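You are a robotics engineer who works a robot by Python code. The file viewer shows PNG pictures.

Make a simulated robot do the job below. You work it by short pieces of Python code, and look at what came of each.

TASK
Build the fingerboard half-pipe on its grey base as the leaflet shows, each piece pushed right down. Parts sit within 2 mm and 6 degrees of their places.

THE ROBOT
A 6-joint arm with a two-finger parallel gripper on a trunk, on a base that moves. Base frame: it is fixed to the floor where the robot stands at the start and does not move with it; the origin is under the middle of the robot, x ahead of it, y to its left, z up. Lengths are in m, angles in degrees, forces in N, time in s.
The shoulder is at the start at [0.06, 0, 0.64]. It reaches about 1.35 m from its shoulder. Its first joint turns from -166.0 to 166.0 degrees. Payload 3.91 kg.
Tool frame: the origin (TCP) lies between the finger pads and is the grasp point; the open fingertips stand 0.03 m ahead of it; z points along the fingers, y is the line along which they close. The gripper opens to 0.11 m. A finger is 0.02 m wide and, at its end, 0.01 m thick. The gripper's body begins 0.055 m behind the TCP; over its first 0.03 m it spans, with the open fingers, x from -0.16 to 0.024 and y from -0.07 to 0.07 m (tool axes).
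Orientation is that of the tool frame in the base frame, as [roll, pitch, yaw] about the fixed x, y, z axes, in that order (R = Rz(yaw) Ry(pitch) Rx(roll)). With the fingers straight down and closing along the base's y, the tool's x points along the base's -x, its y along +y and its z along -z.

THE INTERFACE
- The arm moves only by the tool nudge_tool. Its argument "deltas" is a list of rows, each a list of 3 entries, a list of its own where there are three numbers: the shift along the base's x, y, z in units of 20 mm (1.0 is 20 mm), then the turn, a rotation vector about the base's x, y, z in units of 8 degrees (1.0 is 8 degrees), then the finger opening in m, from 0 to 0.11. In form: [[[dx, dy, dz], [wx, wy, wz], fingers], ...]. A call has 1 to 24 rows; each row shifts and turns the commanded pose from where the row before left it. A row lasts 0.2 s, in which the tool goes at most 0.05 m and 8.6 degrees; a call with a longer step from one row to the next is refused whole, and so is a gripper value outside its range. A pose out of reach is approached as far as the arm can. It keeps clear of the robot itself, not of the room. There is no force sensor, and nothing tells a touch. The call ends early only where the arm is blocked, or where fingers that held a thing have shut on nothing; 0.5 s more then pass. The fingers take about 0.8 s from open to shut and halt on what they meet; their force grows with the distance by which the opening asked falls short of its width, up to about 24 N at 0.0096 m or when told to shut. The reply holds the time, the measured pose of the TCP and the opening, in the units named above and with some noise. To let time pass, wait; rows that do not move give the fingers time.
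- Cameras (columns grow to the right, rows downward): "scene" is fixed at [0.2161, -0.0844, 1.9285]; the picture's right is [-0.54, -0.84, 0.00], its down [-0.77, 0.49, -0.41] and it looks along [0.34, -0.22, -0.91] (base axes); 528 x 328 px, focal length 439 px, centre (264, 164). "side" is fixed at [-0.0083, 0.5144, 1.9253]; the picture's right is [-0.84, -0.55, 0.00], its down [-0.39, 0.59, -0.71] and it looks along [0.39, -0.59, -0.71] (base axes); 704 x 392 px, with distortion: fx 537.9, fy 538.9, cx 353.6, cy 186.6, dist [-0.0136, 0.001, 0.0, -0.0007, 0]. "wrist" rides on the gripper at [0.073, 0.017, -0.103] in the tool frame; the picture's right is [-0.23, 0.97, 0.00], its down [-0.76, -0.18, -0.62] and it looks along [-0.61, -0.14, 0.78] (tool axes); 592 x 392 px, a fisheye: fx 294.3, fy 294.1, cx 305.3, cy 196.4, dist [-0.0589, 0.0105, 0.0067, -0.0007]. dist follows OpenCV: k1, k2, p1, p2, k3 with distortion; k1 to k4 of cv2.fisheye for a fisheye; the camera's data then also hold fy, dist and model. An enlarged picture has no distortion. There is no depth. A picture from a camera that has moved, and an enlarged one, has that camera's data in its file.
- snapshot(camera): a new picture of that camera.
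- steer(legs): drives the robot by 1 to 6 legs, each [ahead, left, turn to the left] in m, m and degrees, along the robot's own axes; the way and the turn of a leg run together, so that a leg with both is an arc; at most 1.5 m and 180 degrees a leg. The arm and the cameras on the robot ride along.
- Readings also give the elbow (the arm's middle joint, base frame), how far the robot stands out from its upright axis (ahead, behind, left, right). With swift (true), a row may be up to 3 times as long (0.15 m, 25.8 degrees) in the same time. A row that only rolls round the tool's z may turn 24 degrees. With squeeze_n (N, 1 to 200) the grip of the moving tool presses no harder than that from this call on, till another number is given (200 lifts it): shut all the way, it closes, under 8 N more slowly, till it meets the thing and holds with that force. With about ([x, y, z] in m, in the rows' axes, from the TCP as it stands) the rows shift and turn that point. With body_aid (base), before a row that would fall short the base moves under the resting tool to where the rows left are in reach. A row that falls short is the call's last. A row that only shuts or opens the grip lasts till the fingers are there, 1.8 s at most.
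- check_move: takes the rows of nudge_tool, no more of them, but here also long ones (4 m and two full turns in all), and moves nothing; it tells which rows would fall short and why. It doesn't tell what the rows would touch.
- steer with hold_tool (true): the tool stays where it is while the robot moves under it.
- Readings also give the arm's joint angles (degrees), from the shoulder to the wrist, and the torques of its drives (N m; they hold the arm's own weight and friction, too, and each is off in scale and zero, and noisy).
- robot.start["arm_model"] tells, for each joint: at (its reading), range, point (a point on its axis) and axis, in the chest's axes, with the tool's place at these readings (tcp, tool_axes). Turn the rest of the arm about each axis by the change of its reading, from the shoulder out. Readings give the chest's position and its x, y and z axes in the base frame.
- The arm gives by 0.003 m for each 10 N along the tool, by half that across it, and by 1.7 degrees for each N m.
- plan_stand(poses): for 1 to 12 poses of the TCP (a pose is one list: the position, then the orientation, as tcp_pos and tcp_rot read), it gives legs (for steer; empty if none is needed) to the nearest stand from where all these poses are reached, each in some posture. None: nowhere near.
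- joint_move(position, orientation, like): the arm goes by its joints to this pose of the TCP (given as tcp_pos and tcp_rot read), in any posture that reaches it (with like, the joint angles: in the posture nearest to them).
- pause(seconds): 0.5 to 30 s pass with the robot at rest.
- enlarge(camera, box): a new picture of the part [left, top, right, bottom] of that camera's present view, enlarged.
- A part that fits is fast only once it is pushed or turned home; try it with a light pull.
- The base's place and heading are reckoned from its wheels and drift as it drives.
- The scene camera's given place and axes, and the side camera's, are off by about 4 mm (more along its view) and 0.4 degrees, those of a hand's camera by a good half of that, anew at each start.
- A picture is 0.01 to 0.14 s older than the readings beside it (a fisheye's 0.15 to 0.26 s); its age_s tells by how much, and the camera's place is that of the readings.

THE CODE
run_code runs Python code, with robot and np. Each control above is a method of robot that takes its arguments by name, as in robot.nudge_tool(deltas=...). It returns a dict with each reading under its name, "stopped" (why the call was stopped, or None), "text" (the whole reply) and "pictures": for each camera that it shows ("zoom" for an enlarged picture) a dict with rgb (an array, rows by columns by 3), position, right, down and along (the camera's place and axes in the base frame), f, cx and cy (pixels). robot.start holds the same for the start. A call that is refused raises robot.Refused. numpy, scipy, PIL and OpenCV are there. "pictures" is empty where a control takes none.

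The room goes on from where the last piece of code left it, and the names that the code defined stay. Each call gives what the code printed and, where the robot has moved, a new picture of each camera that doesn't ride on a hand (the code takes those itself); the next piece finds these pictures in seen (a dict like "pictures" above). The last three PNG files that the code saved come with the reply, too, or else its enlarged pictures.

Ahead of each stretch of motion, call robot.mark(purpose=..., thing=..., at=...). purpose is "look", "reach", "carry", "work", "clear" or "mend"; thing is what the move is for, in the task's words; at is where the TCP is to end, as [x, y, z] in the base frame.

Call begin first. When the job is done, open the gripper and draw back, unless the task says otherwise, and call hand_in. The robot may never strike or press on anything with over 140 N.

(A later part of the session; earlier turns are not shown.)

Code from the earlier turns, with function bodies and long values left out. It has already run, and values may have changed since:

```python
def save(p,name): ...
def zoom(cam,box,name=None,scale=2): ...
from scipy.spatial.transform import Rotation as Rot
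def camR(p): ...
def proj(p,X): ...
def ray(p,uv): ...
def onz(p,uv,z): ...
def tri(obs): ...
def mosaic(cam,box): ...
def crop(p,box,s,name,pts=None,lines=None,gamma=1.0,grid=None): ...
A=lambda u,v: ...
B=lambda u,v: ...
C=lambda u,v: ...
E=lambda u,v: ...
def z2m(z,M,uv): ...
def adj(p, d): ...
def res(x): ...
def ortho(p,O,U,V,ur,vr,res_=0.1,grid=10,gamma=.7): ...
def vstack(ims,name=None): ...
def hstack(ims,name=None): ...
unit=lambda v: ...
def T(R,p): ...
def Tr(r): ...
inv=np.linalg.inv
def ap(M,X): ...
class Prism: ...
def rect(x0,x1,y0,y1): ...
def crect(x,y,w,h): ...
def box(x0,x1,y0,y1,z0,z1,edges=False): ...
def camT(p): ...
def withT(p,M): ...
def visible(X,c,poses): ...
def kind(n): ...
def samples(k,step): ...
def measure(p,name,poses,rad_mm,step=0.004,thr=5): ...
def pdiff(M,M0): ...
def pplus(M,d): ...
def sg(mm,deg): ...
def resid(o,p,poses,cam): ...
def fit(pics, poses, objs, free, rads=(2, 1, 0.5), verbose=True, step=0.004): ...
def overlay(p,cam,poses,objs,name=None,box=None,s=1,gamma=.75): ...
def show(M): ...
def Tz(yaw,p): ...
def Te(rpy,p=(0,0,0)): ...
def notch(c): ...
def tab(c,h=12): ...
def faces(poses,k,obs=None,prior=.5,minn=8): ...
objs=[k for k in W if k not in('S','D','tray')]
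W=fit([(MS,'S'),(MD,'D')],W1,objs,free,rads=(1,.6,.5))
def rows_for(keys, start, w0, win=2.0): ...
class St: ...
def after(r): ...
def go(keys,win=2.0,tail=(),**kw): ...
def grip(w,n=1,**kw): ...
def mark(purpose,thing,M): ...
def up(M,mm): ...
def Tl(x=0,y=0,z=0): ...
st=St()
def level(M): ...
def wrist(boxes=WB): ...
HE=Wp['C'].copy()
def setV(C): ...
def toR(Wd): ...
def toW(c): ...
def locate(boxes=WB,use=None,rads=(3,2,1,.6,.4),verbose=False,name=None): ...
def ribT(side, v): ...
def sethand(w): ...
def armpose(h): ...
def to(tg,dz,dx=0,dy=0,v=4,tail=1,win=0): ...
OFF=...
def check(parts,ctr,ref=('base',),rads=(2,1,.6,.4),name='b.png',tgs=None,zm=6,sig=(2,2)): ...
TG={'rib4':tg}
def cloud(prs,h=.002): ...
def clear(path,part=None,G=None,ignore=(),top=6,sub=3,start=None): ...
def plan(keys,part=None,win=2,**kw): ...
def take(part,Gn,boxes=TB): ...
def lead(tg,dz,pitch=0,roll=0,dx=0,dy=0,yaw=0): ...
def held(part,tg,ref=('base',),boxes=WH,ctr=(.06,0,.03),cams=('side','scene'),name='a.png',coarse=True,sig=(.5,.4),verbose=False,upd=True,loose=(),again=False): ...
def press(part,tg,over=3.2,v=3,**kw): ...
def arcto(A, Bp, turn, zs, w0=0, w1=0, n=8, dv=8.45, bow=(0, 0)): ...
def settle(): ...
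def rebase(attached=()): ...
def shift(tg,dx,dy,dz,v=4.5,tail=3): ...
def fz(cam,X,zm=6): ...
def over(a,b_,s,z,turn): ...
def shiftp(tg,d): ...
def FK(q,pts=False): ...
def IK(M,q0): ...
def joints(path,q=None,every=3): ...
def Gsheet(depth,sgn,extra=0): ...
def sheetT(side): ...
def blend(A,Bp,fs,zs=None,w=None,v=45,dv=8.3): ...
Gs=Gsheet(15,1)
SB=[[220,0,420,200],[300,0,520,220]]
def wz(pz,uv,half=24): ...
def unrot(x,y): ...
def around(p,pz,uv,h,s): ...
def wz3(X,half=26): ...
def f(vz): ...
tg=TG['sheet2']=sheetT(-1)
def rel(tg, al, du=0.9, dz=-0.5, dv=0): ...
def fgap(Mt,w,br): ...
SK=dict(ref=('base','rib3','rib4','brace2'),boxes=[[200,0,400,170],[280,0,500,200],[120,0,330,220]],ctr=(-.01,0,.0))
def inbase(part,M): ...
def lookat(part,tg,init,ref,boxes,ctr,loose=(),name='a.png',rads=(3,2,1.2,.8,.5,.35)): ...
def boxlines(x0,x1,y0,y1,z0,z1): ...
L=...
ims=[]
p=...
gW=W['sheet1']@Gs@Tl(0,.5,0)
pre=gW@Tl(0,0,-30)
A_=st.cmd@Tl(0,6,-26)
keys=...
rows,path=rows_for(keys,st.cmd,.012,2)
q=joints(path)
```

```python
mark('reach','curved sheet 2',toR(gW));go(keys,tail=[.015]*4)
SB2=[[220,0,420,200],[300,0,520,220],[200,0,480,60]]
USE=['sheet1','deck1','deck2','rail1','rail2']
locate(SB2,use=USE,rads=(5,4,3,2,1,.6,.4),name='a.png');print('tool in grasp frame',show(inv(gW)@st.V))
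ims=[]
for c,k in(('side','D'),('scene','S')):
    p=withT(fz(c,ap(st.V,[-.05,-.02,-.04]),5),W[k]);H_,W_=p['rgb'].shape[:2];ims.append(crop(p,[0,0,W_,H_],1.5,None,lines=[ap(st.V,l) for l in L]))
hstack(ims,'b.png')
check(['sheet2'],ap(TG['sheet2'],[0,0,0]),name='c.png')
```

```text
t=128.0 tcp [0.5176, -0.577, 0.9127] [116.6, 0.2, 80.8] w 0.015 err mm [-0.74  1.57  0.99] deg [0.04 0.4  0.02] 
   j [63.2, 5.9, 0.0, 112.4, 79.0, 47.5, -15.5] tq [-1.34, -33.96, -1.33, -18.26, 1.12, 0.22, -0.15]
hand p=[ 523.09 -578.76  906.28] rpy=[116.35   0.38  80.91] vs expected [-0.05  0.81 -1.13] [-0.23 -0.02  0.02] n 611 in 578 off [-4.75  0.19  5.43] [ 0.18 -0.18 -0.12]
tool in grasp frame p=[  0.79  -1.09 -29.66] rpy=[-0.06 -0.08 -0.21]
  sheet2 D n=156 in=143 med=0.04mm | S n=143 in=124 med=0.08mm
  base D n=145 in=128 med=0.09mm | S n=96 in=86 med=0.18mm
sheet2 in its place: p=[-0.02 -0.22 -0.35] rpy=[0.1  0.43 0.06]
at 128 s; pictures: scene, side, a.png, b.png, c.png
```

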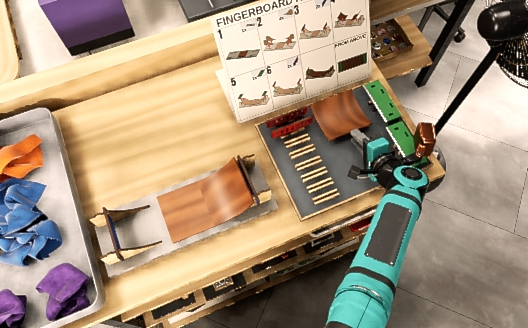

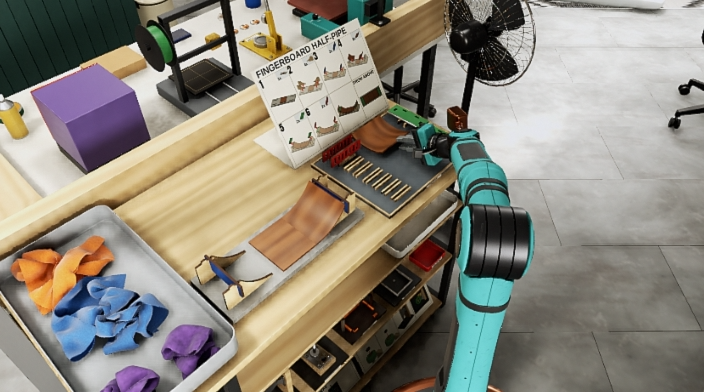

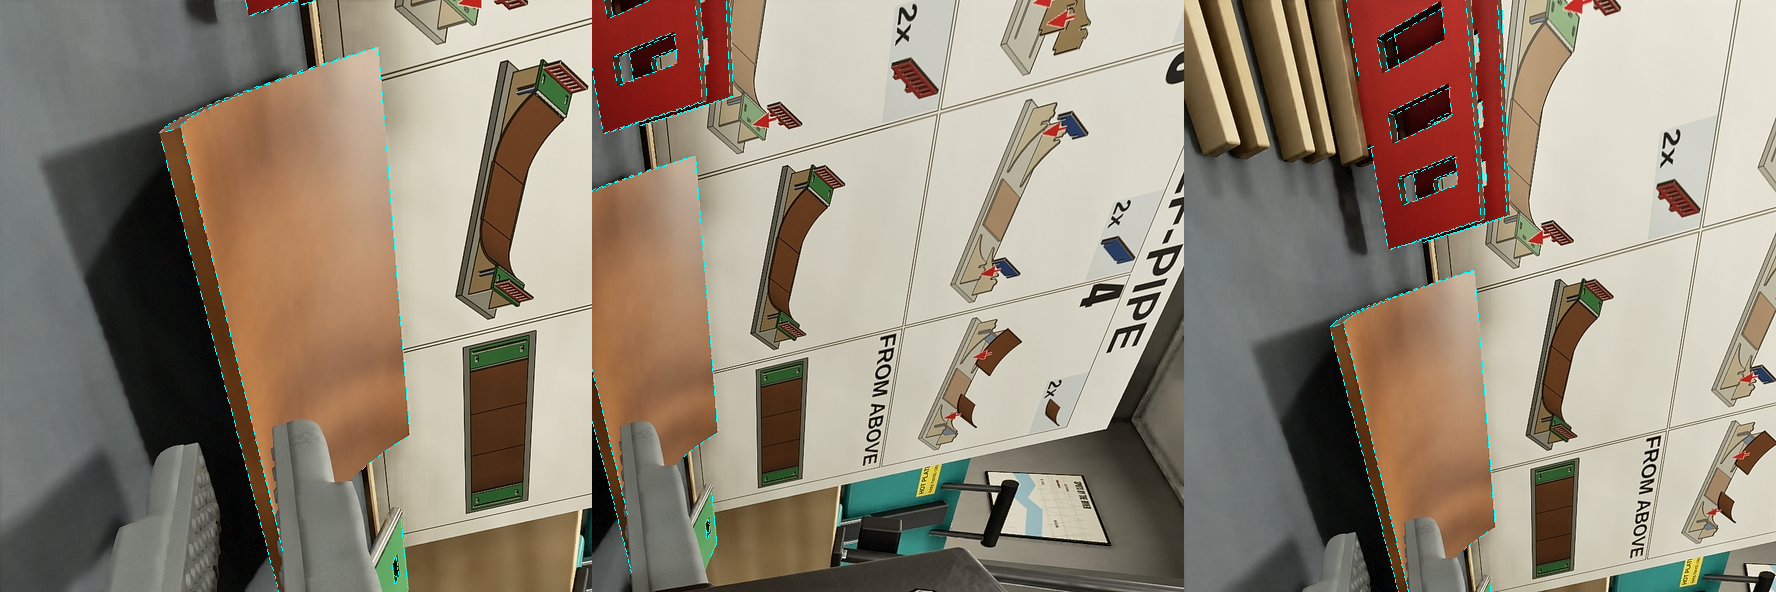

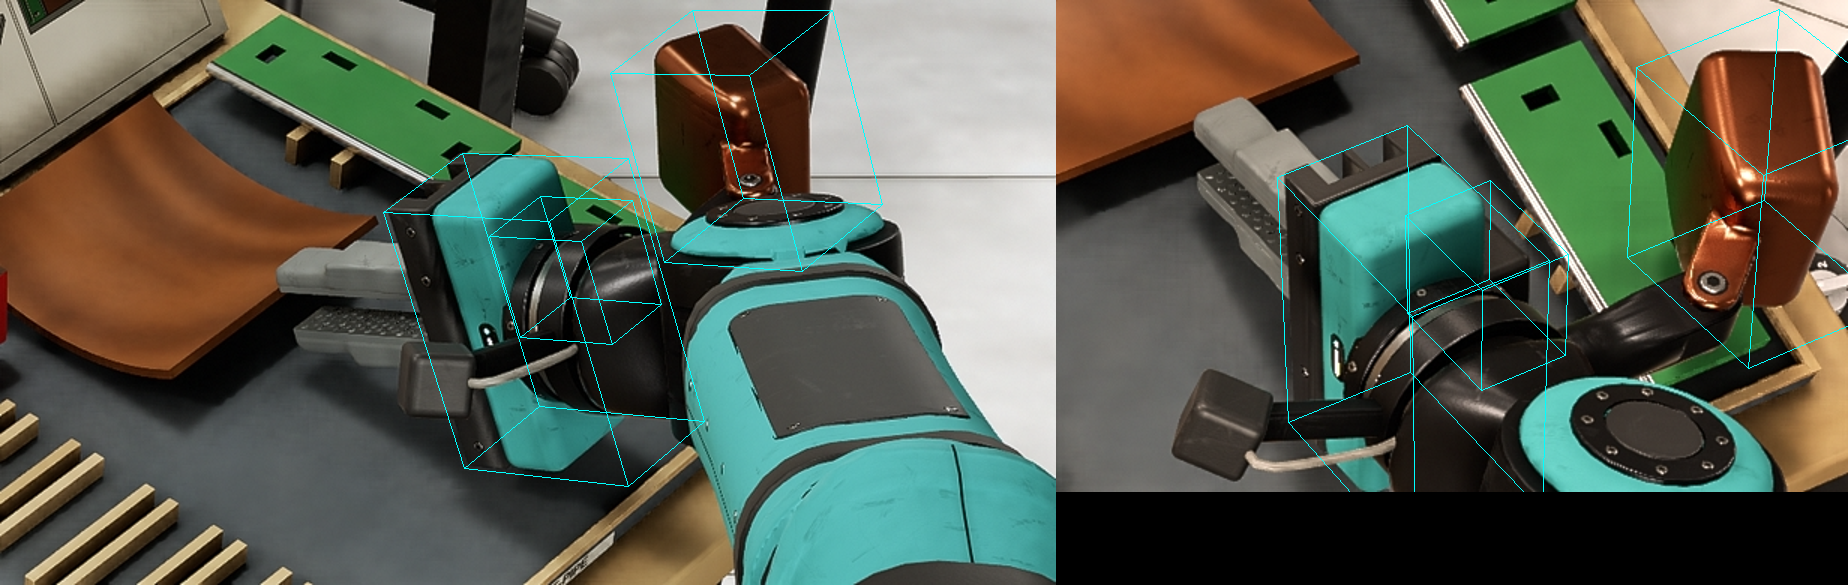

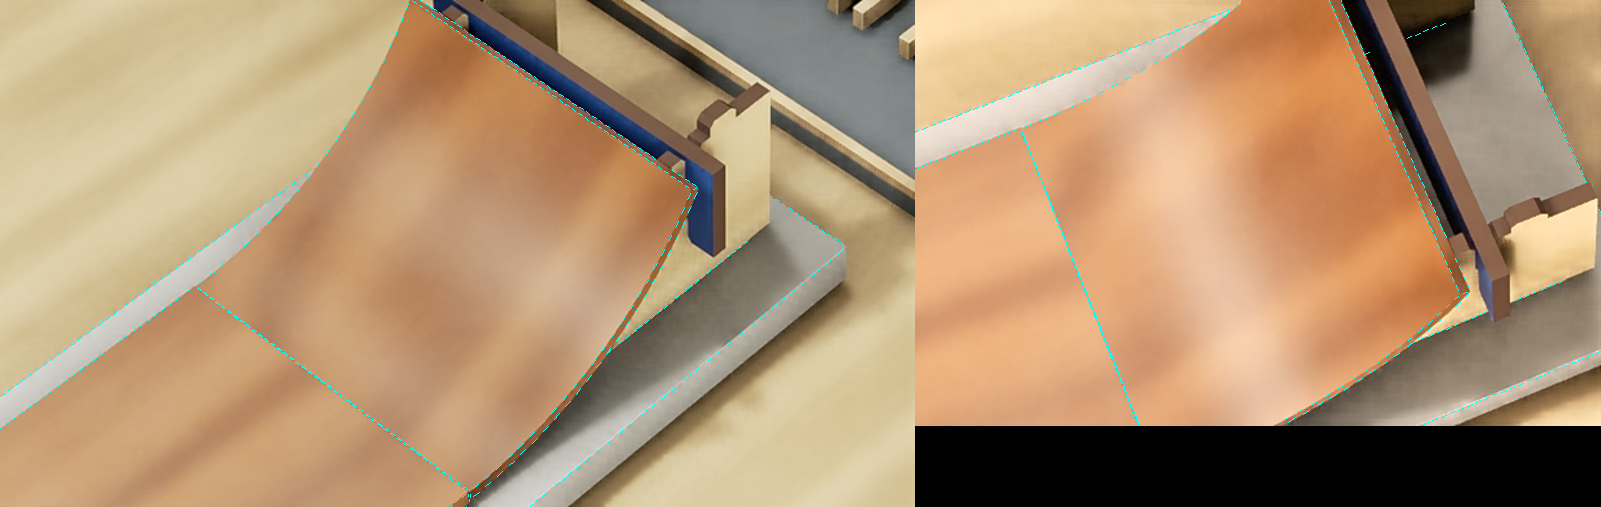

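```python
rebase([])
go([(toR(gW@Tl(0,0,-22)),.015,10),(toR(gW@Tl(0,0,.5)),.015,8)],win=1,tail=[.015]*3)
locate(SB2,use=USE,name='a.png');print('tool in grasp frame',show(inv(gW)@st.V))
p=fz('side',ap(gW,[0,0,-.02]));crop(p,[0,0,704,390],1.6,'b.png',gamma=.7)
```

```text
base D n=152 in=134 med=0.11mm | S n=114 in=100 med=0.20mm | D n=316 in=307 med=0.10mm | S n=204 in=204 med=0.07mm | D n=217 in=211 med=0.04mm | S n=115 in=109 med=0.07mm
base moved since start p=[-0.    0.03  0.01] rpy=[-0.   -0.   -0.01]
t=129.7 tcp [0.5467, -0.5815, 0.9006] [116.6, 0.2, 80.8] w 0.015 err mm [1.34 2.24 1.33] deg [-0.19  0.37  0.04] 
   j [61.2, 7.9, 0.0, 111.3, 80.6, 45.6, -16.4] tq [-0.81, -35.91, -1.32, -18.16, 1.13, 0.1, -0.06]
hand p=[ 550.68 -583.76  893.97] rpy=[116.35   0.41  80.89] vs expected [0.57 0.18 0.13] [-0.26 -0.02  0.01] n 538 in 473 off [-5.32  0.02  5.3 ] [ 0.44 -0.16 -0.13]
tool in grasp frame p=[0.27 0.36 0.92] rpy=[-0.06 -0.1  -0.23]
at 130 s; pictures: scene, side, a.png, b.png
```

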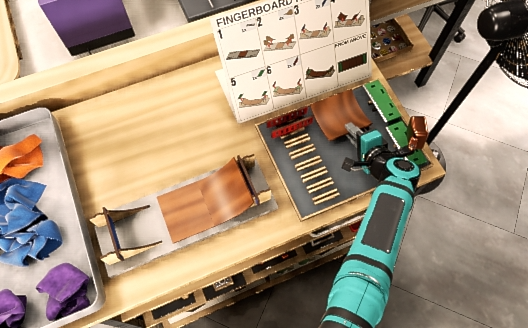

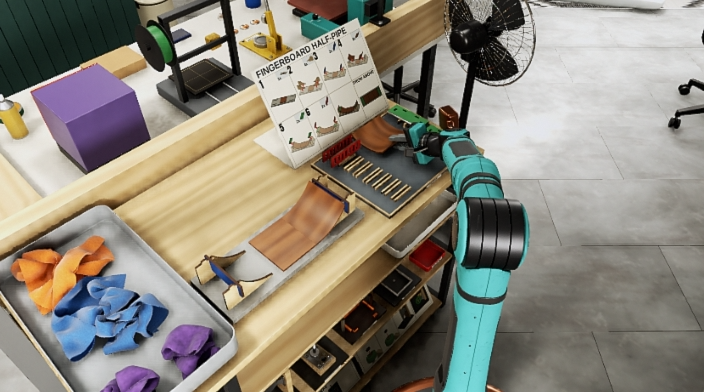

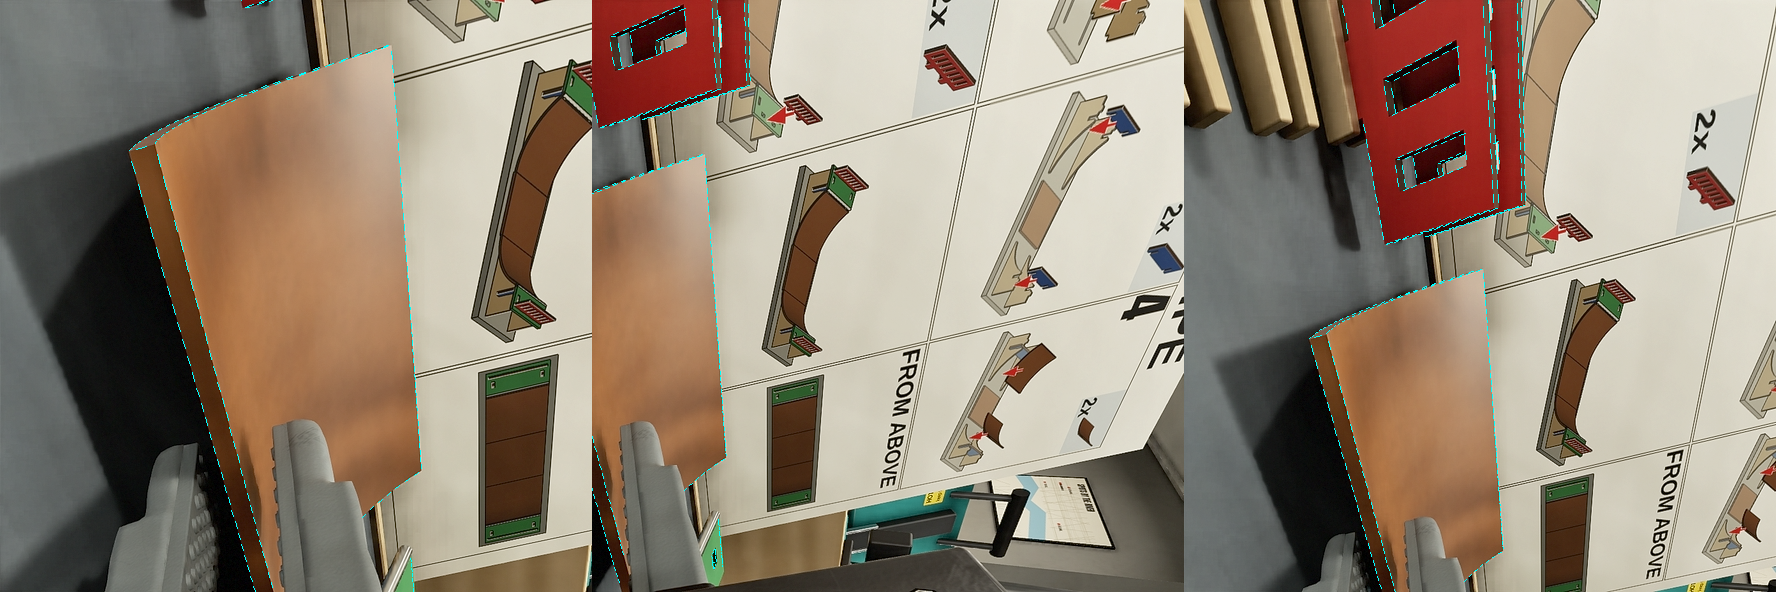

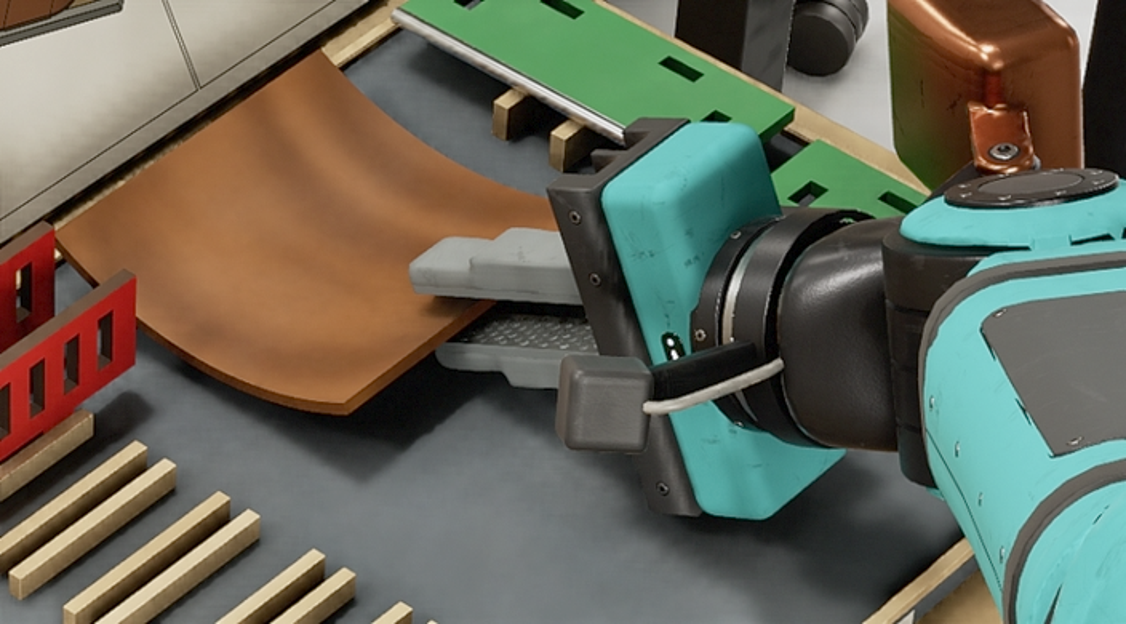

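```python
grip(0.0);objs.remove('sheet1')
st.G=T(Te([115.0,.15,-90.2])[:3,:3],[.0738,-.0003,.0205])
tg=TG['sheet1']=sheetT(1)
print([fgap(rel(tg,al)@st.G,.012,'brace1') for al in(4,4.4,4.8)])
AL=4.4
st.off=np.r_[np.array([-3.6,1.0,4.6])/1000,np.radians([.1,.1,-.3])]
A_=pplus(st.cmd,np.array([-.035,.01,.12,0,0,0]))
k1=[(up(st.cmd,30),0,12),(A_,0,24)]
hov=rel(tg,AL,du=1.8,dz=12)@st.G;Bp=toR(rel(tg,AL,du=-6,dz=55)@st.G)
qa=IK(A_,st.r['joint angles']);qb=IK(Bp,[-16,0,0,100,-28,90,-150]);print(qa,qb)
def mk(n=12,hump=45,dv=8.4):
    ks=[]
    for f in np.linspace(0,1,n+1)[1:-1]:
        q=qa+(qb-qa)*f;ks.append((up(FK(q),hump*np.sin(np.pi*f)),0,45,dv))
    return ks+[(Bp,0,45,dv),(toR(hov),0,14)]
k2=mk(hump=25)
for k in k2:print(show(k[0]))
rows,path=rows_for(k1+k2,st.cmd,0,2);clear(path,'sheet1',st.G,top=10,sub=2);joints(path)
```

```text
t=130.7 tcp [0.5469, -0.5815, 0.9004] [116.2, 0.1, 80.8] w 0.0031 err mm [1.54 2.24 1.13] deg [-0.16 -0.04  0.04] 
   j [61.1, 7.9, 0.0, 111.3, 80.9, 45.6, -16.6] tq [-0.25, -34.27, -0.74, -16.53, 0.55, 0.08, -0.15]
[(np.float64(-0.67), np.float64(14.5)), (np.float64(0.11), np.float64(15.0)), (np.float64(0.88), np.float64(15.5))]
[ 63.7381   2.2866   0.     105.1516  69.9623  51.0071  -1.6744] [ -14.7899    1.4612    0.       97.4584  -27.5169   94.4549 -154.6829]
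p=[ 562.62 -507.42 1013.5 ] rpy=[123.41  13.69 100.  ]
p=[ 602.22 -439.64 1007.07] rpy=[133.63  24.3  122.61]
p=[ 630.13 -372.93 1000.41] rpy=[146.65  30.52 148.7 ]
p=[ 647.88 -309.3   993.99] rpy=[160.41  31.49 176.56]
p=[ 657.35 -250.12  988.36] rpy=[ 171.73   27.71 -156.59]
p=[ 660.56 -196.09  984.07] rpy=[ 178.68   20.83 -132.16]
p=[ 659.48 -147.21  981.68] rpy=[-178.93   12.77 -109.84]
p=[ 655.76 -102.9   981.73] rpy=[179.43   5.15 -88.66]
p=[650.67 -62.15 984.72] rpy=[174.46  -0.69 -67.89]
p=[644.92 -23.65 991.06] rpy=[167.02  -3.75 -47.39]
p=[ 638.64   13.98 1001.08] rpy=[158.29  -3.41 -27.65]
p=[ 631.44   52.   1014.99] rpy=[149.48   0.35  -9.52]
p=[632.68  59.7  971.99] rpy=[149.48   0.35  -9.52]
rows 45 clearances: part-base 0.0@26; part-rib3 0.1@18; part-sheet2 0.1@22; part-brace2 0.2@18; part-table 0.3@28; part-rib2 0.8@34; part-tray 1.9@0; part-rib1 6.5@44; fingers-brace1 9.7@44; body-tray 10.4@0
joints min [ -15.    2.    0.   97.  -27.   46. -154.] max [ 63.   8.   0. 111.  81.  94.  -4.] end [ -15.    2.    0.  101.  -27.   91. -152.] max step [2.6 1.2 0.  1.2 3.3 1.5 5. ]
at 131 s; pictures: scene, side
```

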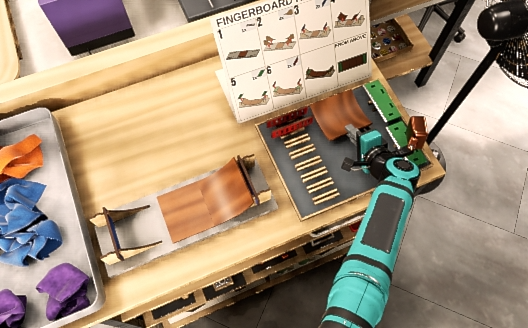

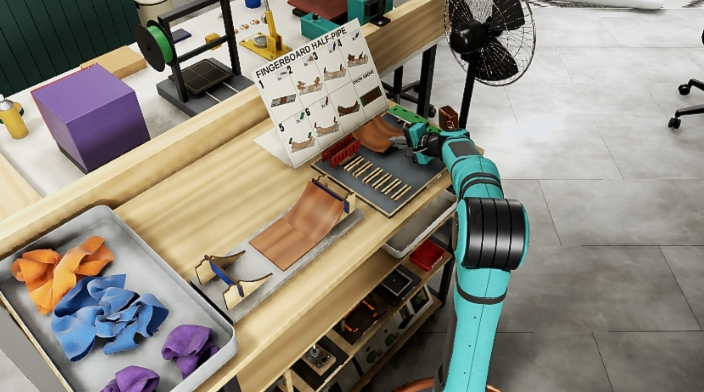

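```python
ea=Rot.from_matrix(A_[:3,:3]).as_euler('xyz',degrees=True);eb=Rot.from_matrix(Bp[:3,:3]).as_euler('xyz',degrees=True);eb[2]+=360
k2=[]
for f in np.linspace(0,1,17)[1:-1]:
    e=ea+(eb-ea)*f;e[0]=np.interp(f,[0,.25,.5,.7,1],[ea[0],140,157,159,eb[0]])
    p=A_[:3,3]+(Bp[:3,3]-A_[:3,3])*f;p[2]+=.075*np.sin(np.pi*f)**.8;p[0]+=.02*np.sin(np.pi*f)
    k2.append((Te(e,p),0,45,8.4))
k2+=[(Bp,0,45,8.4),(toR(hov),0,14)]
rows,path=rows_for(k1+k2,st.cmd,0,2);clear(path[3:-3],'sheet1',st.G,top=10,sub=2);joints(path);print(len(rows))
def merged(path,k=2):
    out=[];prev=st.cmd
    for M,w in path[k-1::k]+[path[-1]]:
        d=pdiff(M,prev);prev=M;out.append([(d[:3]/.02).tolist(),(np.degrees(d[3:])/8).tolist(),w])
    return out
print(robot.check_move(deltas=merged(path))['text'])
```

```text
rows 39 clearances: part-rail1 14.6@0; part-rail2 14.8@0; part-tray 20.9@0
joints min [ -15.    2.    0.   81.  -27.   46. -154.] max [ 64.   9.   0. 111.  81. 113.  -1.] end [ -15.    2.    0.  101.  -27.   91. -152.] max step [2.8 1.2 0.  2.6 4.2 6.8 6.2]
45
every row is in reach
at 131 s; pictures: scene, side
```

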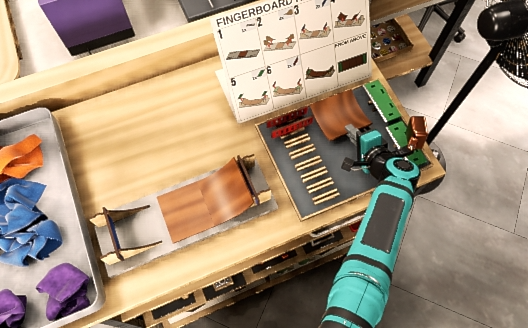

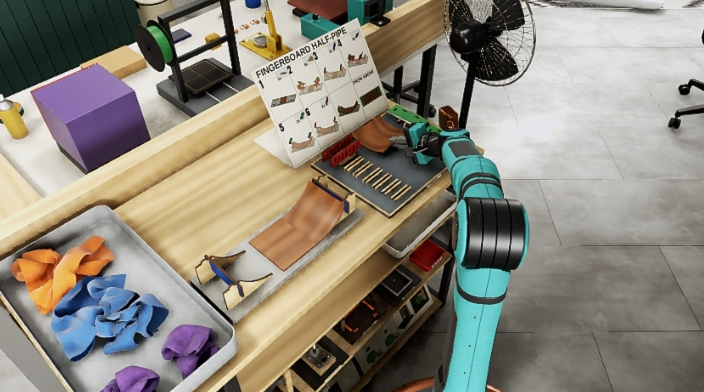

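```python
k2=[]
for f in np.linspace(0,1,17)[1:-1]:
    e=ea+(eb-ea)*f;e[0]=np.interp(f,[0,.25,.5,.7,1],[ea[0],140,160,163,eb[0]])
    p=A_[:3,3]+(Bp[:3,3]-A_[:3,3])*f;p[2]+=.075*np.sin(np.pi*f)**.8;p[0]+=.02*np.sin(np.pi*f)
    k2.append((Te(e,p),0,45,8.4))
k2+=[(Bp,0,45,8.4),(toR(hov),0,14)]
ka,kb=k1+k2[:7],k2[7:]
ra,pa=rows_for(ka,st.cmd,0,2);rb,pb=rows_for(kb,ka[-1][0],0,2);print(len(ra),len(rb))
clear((pa+pb)[3:-3],'sheet1',st.G,top=10,sub=2);joints(pa+pb)
assert len(ra)<=24 and len(rb)<=24
mark('carry','curved sheet 2',toR(tg@st.G));go(ka)
h=toW(st.cmd);Wt=dict(W,hand=h,arm=armpose(h),sheet1=h@inv(st.G),C=h@HE);sethand(st.width)
wp=wrist(SB);Wt=fit([(p,'C') for p in wp],Wt,['sheet1'],{'sheet1':(Wt['sheet1'],sg(2,2))},rads=(2,1,.5));print(show(inv(Wt['sheet1'])@h))
hstack([overlay(p,'C',Wt,['sheet1']) for p in wp],'a.png')
```

```text
24 24
rows 42 clearances: part-rail1 14.6@0; part-rail2 14.8@0; part-tray 20.1@0; part-table 24.7@0
joints min [ -15.    2.    0.   82.  -27.   46. -154.] max [ 64.   8.   0. 111.  81. 111.  -1.] end [ -15.    2.    0.  101.  -27.   91. -152.] max step [2.8 1.2 0.  2.6 4.  6.8 6.1]
t=135.9 tcp [0.5834, -0.2996, 1.094] [154.9, -0.1, -161.4] w 0.003 err mm [0.45 0.38 2.76] deg [ 0.02  0.25 -0.16] 
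   j [34.8, 7.3, 0.0, 81.3, 15.8, 111.1, -50.3] tq [-1.62, -36.04, -0.91, -18.27, 0.86, 0.44, 0.04]
  sheet1 C n=116 in=105 med=0.01mm | C n=62 in=60 med=0.02mm
p=[73.28 -0.84 20.19] rpy=[114.9    0.14 -90.04]
at 136 s; pictures: scene, side, a.png
```

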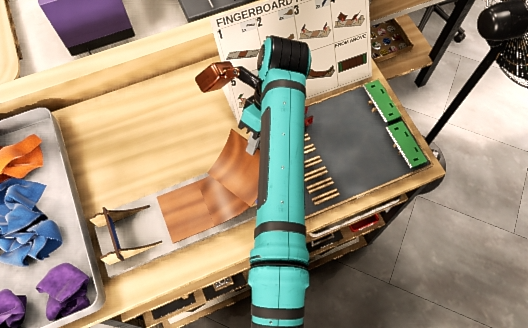

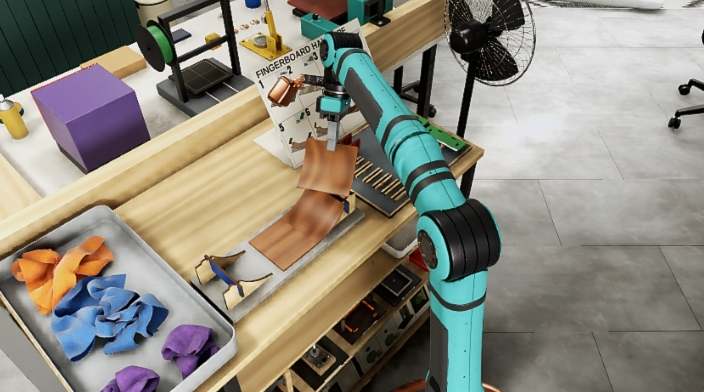

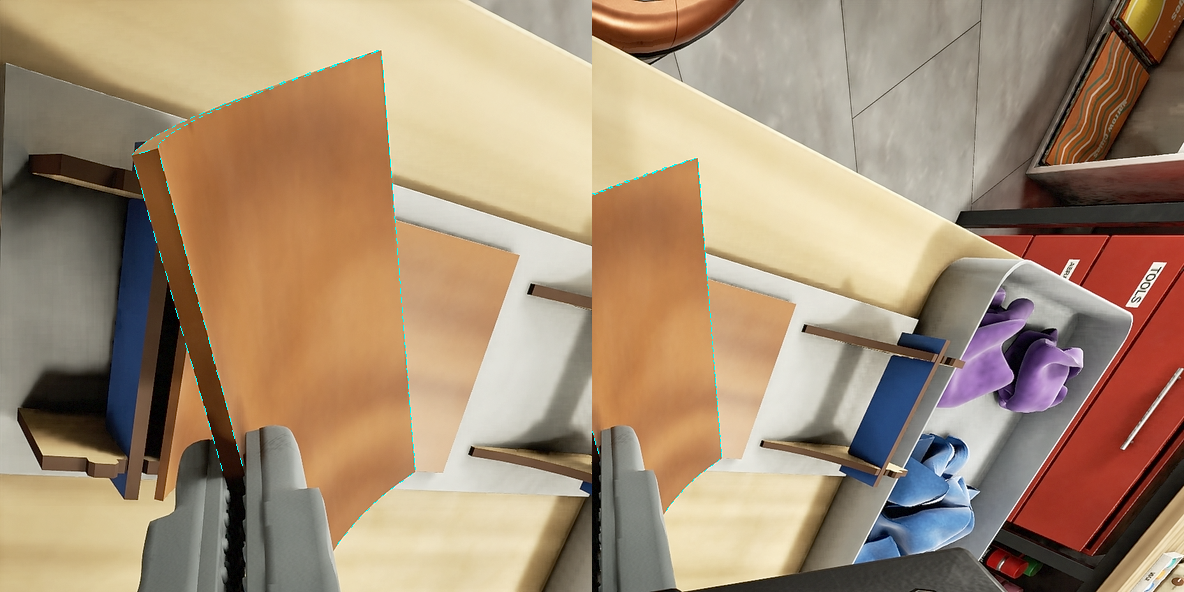

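```python
st.G=inv(Wt['sheet1'])@h
go(kb);settle()
SK=dict(ref=('base','rib1','rib2','brace1','sheet2'),boxes=[[200,0,400,170],[280,0,500,200],[120,0,330,220]],ctr=(-.01,0,.0))
R0=rel(tg,AL)
held('sheet1',R0,sig=(1,.6),**SK);d=inbase('sheet1',R0)
hstack([overlay(p,c,st.Wt,['sheet1','base'],s=1.3) for p,c in st.pf],'b.png')
```

```text
t=141.7 tcp [0.6331, 0.0615, 0.9744] [149.5, 0.5, -9.9] w 0.003 err mm [0.42 1.8  2.41] deg [ 0.04  0.14 -0.38] 
   j [-15.5, 2.0, 0.0, 100.8, -27.1, 91.3, -151.9] tq [-0.93, -30.96, -0.89, -18.29, -0.74, 0.38, -0.08]
t=142.2 tcp [0.633, 0.0614, 0.9744] [149.5, 0.5, -9.9] w 0.003 err mm [0.32 1.7  2.41] deg [ 0.04  0.14 -0.38] 
   j [-15.5, 2.0, 0.0, 100.9, -27.1, 91.3, -151.9] tq [-0.54, -29.9, -1.3, -18.54, -0.7, 0.56, -0.02]
hand vs expected [2.66 0.88 1.04] [ 0.18  0.47 -0.45] off [-6.26  0.12  3.56] [-0.08 -0.37  0.15] C.ref 654/718 C.part 226/249 D.ref 30/46 D.part 3/3 S.ref 75/79 S.part 142/142
  tool in part p=[73.72 -0.87 20.47] rpy=[114.99   0.1  -90.01]
  PART in target p=[ 9.6  -0.77  9.82] rpy=[ 0.2  -0.11 -0.84] keys [[8.62, 0.06, 9.47], [10.52, 0.05, 9.93], [9.61, -0.74, 9.82], [9.56, -1.7, 9.93]]
  keys off in base u,v,z [[1.76, 0.06, 12.68], [3.07, 0.05, 14.14], [2.38, -0.74, 13.53], [2.27, -1.7, 13.6]]
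at 142 s; pictures: scene, side, a.png, b.png
```

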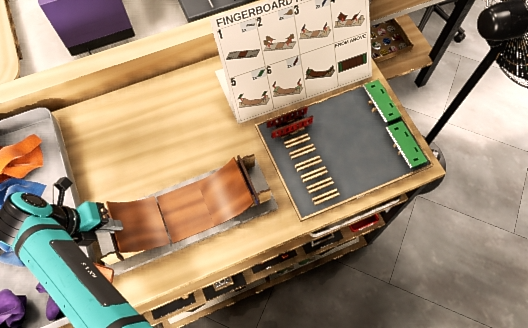

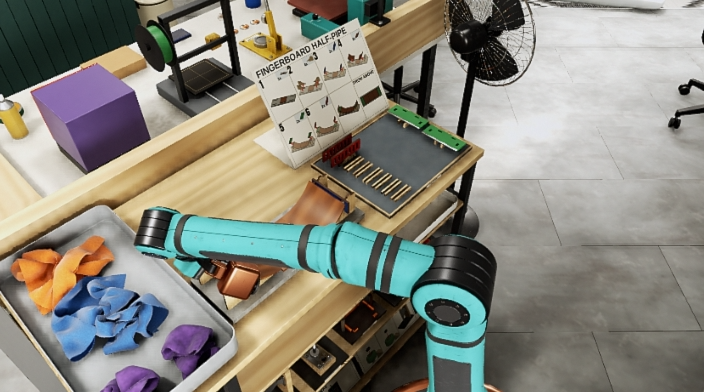

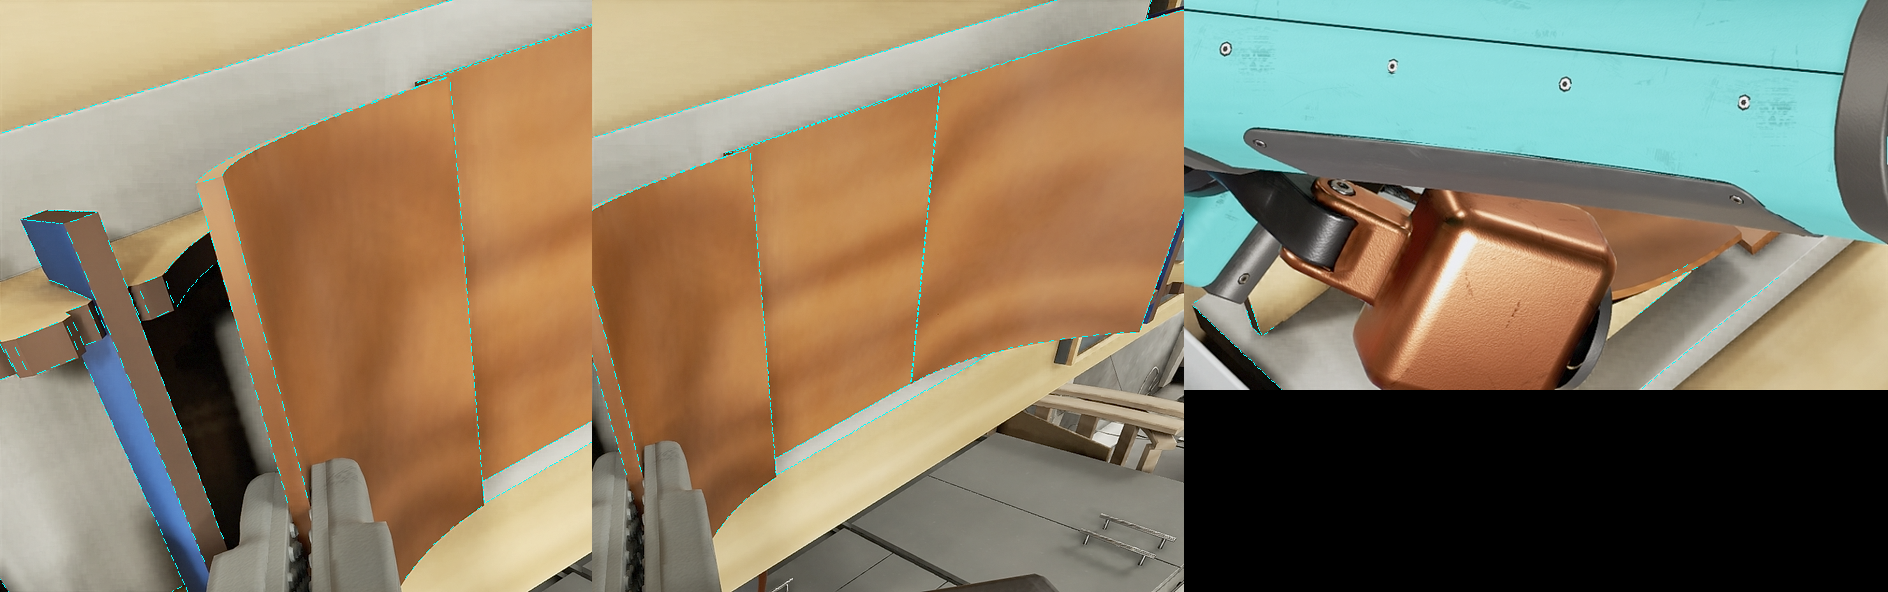

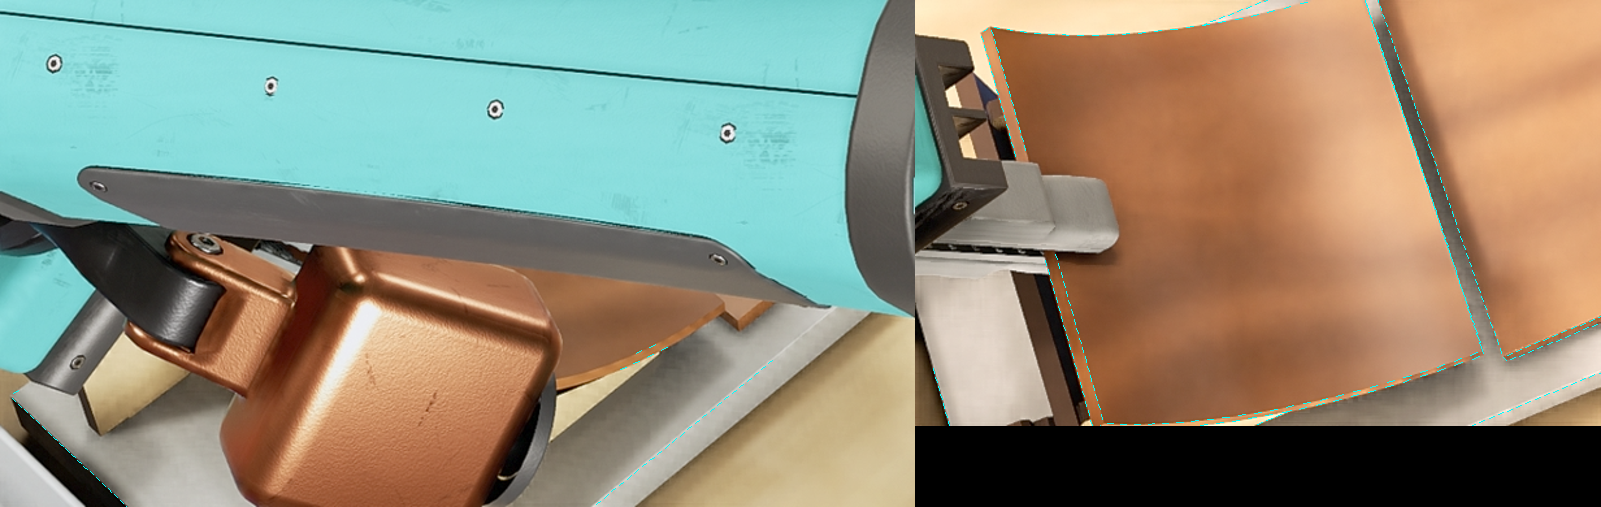

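```python
go([(toR(rel(tg,AL,du=2.0,dz=5.2)@st.G),0,10)],win=0,tail=[0]*4)
SK['cams']=('scene',)
held('sheet1',R0,sig=(.3,.3),**SK);d=inbase('sheet1',R0)
```

```text
t=143.2 tcp [0.6307, 0.0597, 0.9667] [149.3, 0.0, -8.8] w 0.003 err mm [0.1  0.82 2.62] deg [-0.02  0.3   0.14] 
   j [-15.6, 1.6, 0.0, 102.2, -27.8, 89.8, -152.1] tq [-1.16, -29.7, -1.18, -19.06, -0.69, 0.59, -0.01]
hand vs expected [-0.6  -0.2  -0.08] [-0.11  0.13  0.52] off [-5.67  0.32  3.64] [ 0.03 -0.5  -0.37] C.ref 648/702 C.part 234/254 S.ref 75/80 S.part 137/140
  tool in part p=[73.8  -0.87 20.54] rpy=[115.01   0.08 -90.01]
  PART in target p=[3.7  0.23 4.32] rpy=[0.4  0.15 0.37] keys [[4.16, -0.27, 4.03], [3.33, -0.27, 4.94], [3.68, 0.28, 4.32], [3.74, 0.5, 4.16]]
  keys off in base u,v,z [[1.16, -0.27, 5.68], [-0.04, -0.27, 5.96], [0.59, 0.28, 5.65], [0.74, 0.5, 5.55]]
at 143 s; pictures: scene, side, a.png
```

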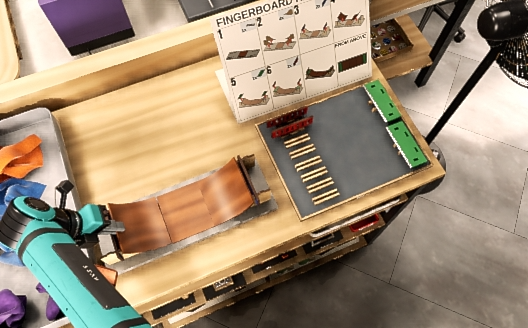

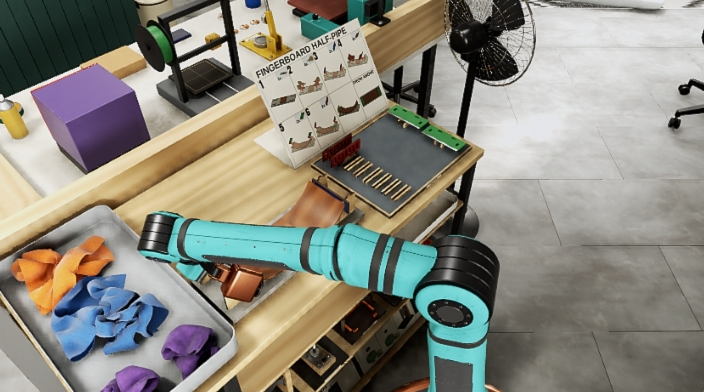

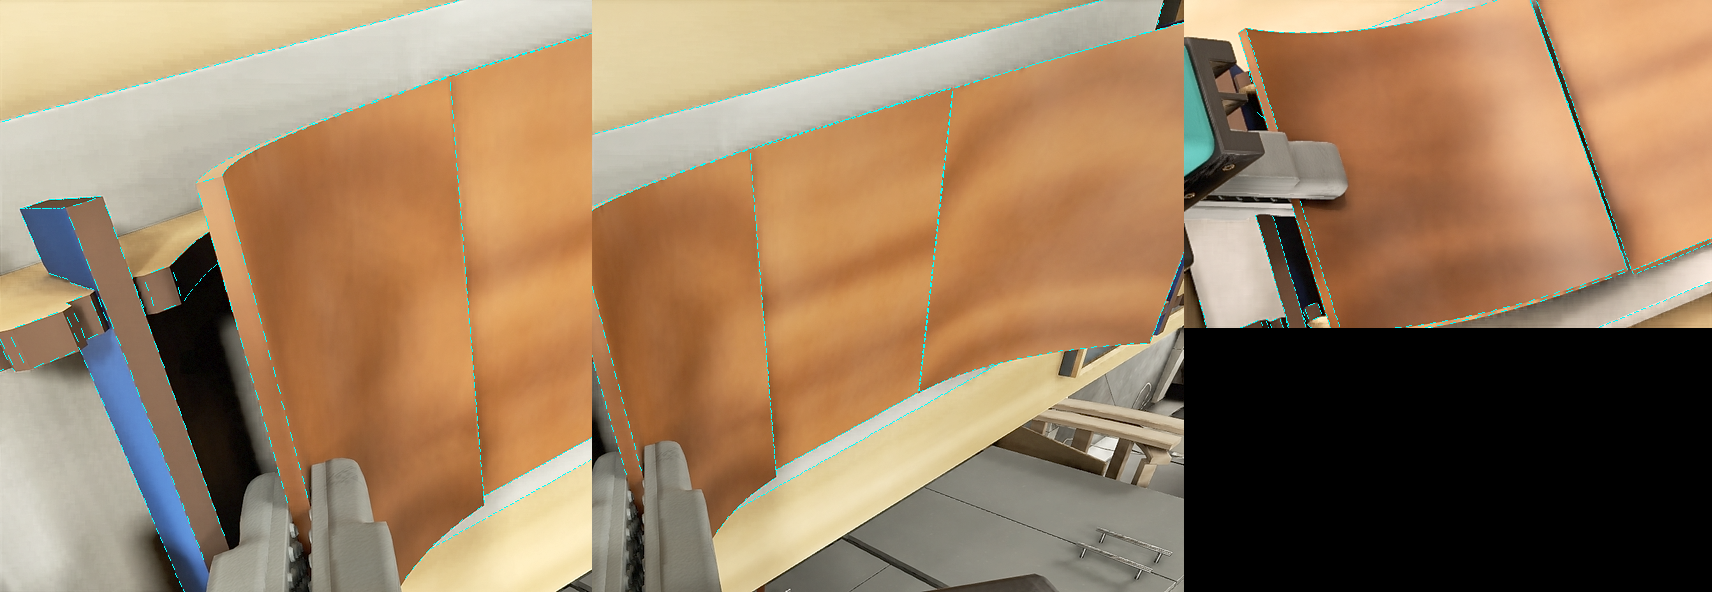

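```python
AL=4.6;R0=rel(tg,AL)
go([(toR(rel(tg,AL,du=1.5,dz=2.2)@st.G),0,10)],win=0,tail=[0]*4)
held('sheet1',R0,sig=(.3,.4),**SK);d=inbase('sheet1',R0)
```

```text
t=144.3 tcp [0.6306, 0.0599, 0.9634] [149.7, -0.1, -9.2] w 0.003 err mm [-0.48  1.57  1.77] deg [0.02 0.31 0.27] 
   j [-15.4, 1.7, 0.0, 102.3, -27.3, 89.5, -151.7] tq [-1.0, -29.49, -1.23, -18.37, -0.65, 0.63, -0.03]
hand vs expected [-0.01 -0.06  0.23] [ 0.09 -0.03  0.03] off [-5.66  0.38  3.41] [-0.06 -0.47 -0.4 ] C.ref 642/699 C.part 230/252 S.ref 88/91 S.part 128/134
  tool in part p=[73.84 -0.86 20.56] rpy=[115.02   0.08 -89.99]
  PART in target p=[ 2.1  -0.04  1.97] rpy=[ 0.01 -0.09  0.02] keys [[2.1, -0.06, 1.86], [2.05, -0.06, 1.89], [2.11, -0.03, 1.97], [2.08, -0.02, 2.06]]
  keys off in base u,v,z [[0.67, -0.06, 2.73], [0.62, -0.06, 2.72], [0.62, -0.03, 2.82], [0.54, -0.02, 2.88]]
at 144 s; pictures: scene, side, a.png
```

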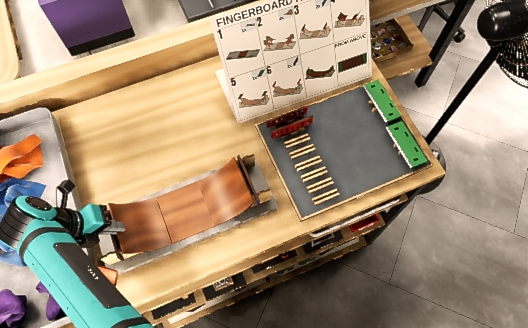

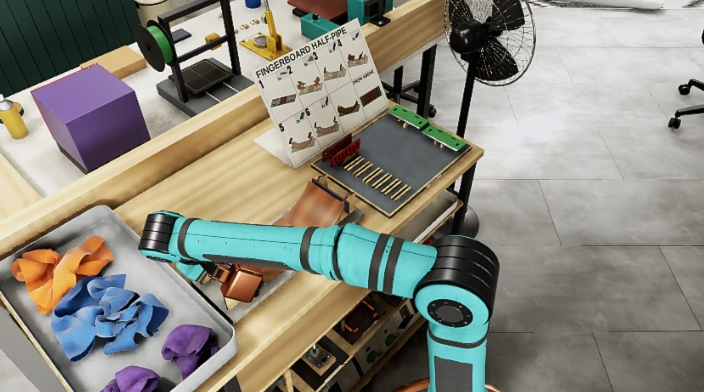

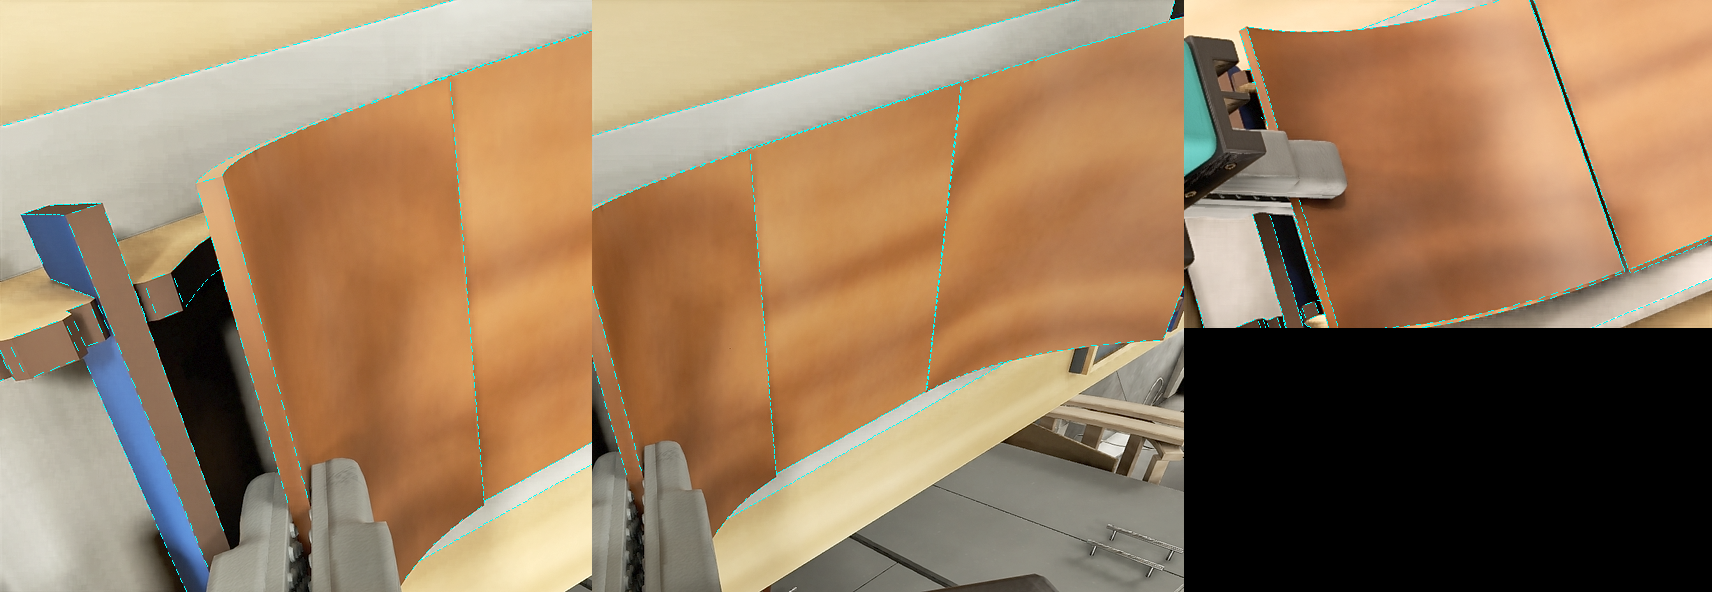

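```python
go([(shiftp(W['base'],[-1.2,0,-2.8]),0,4)],win=0,tail=[0]*3)
held('sheet1',R0,sig=(.4,.6),**SK);d=inbase('sheet1',R0);print([fgap(st.V,w,'brace1') for w in(.0032,.008,.012)])
```

```text
t=145.2 tcp [0.6315, 0.0586, 0.9609] [149.7, -0.1, -9.2] w 0.003 err mm [0.61 1.46 2.07] deg [0.02 0.31 0.27] 
   j [-15.4, 1.6, 0.0, 102.6, -27.4, 89.2, -151.6] tq [-1.22, -30.03, -1.25, -18.82, -0.52, 0.49, -0.03]
hand vs expected [ 0.03 -0.    0.54] [ 0.04 -0.   -0.  ] off [-5.69  0.39  2.87] [-0.1  -0.46 -0.4 ] C.ref 683/749 C.part 227/255 S.ref 84/93 S.part 96/129
  tool in part p=[73.36 -0.88 20.25] rpy=[115.07   0.11 -90.06]
  PART in target p=[ 0.3  -0.14  1.12] rpy=[-0.03 -0.08  0.09] keys [[0.38, -0.22, 1.07], [0.18, -0.23, 1.01], [0.31, -0.15, 1.12], [0.28, -0.04, 1.2]]
  keys off in base u,v,z [[-0.29, -0.22, 1.1], [-0.42, -0.23, 0.94], [-0.38, -0.15, 1.1], [-0.45, -0.04, 1.15]]
[(np.float64(5.8), np.float64(15.6)), (np.float64(3.4), np.float64(15.6)), (np.float64(1.4), np.float64(15.6))]
at 145 s; pictures: scene, side, a.png
```

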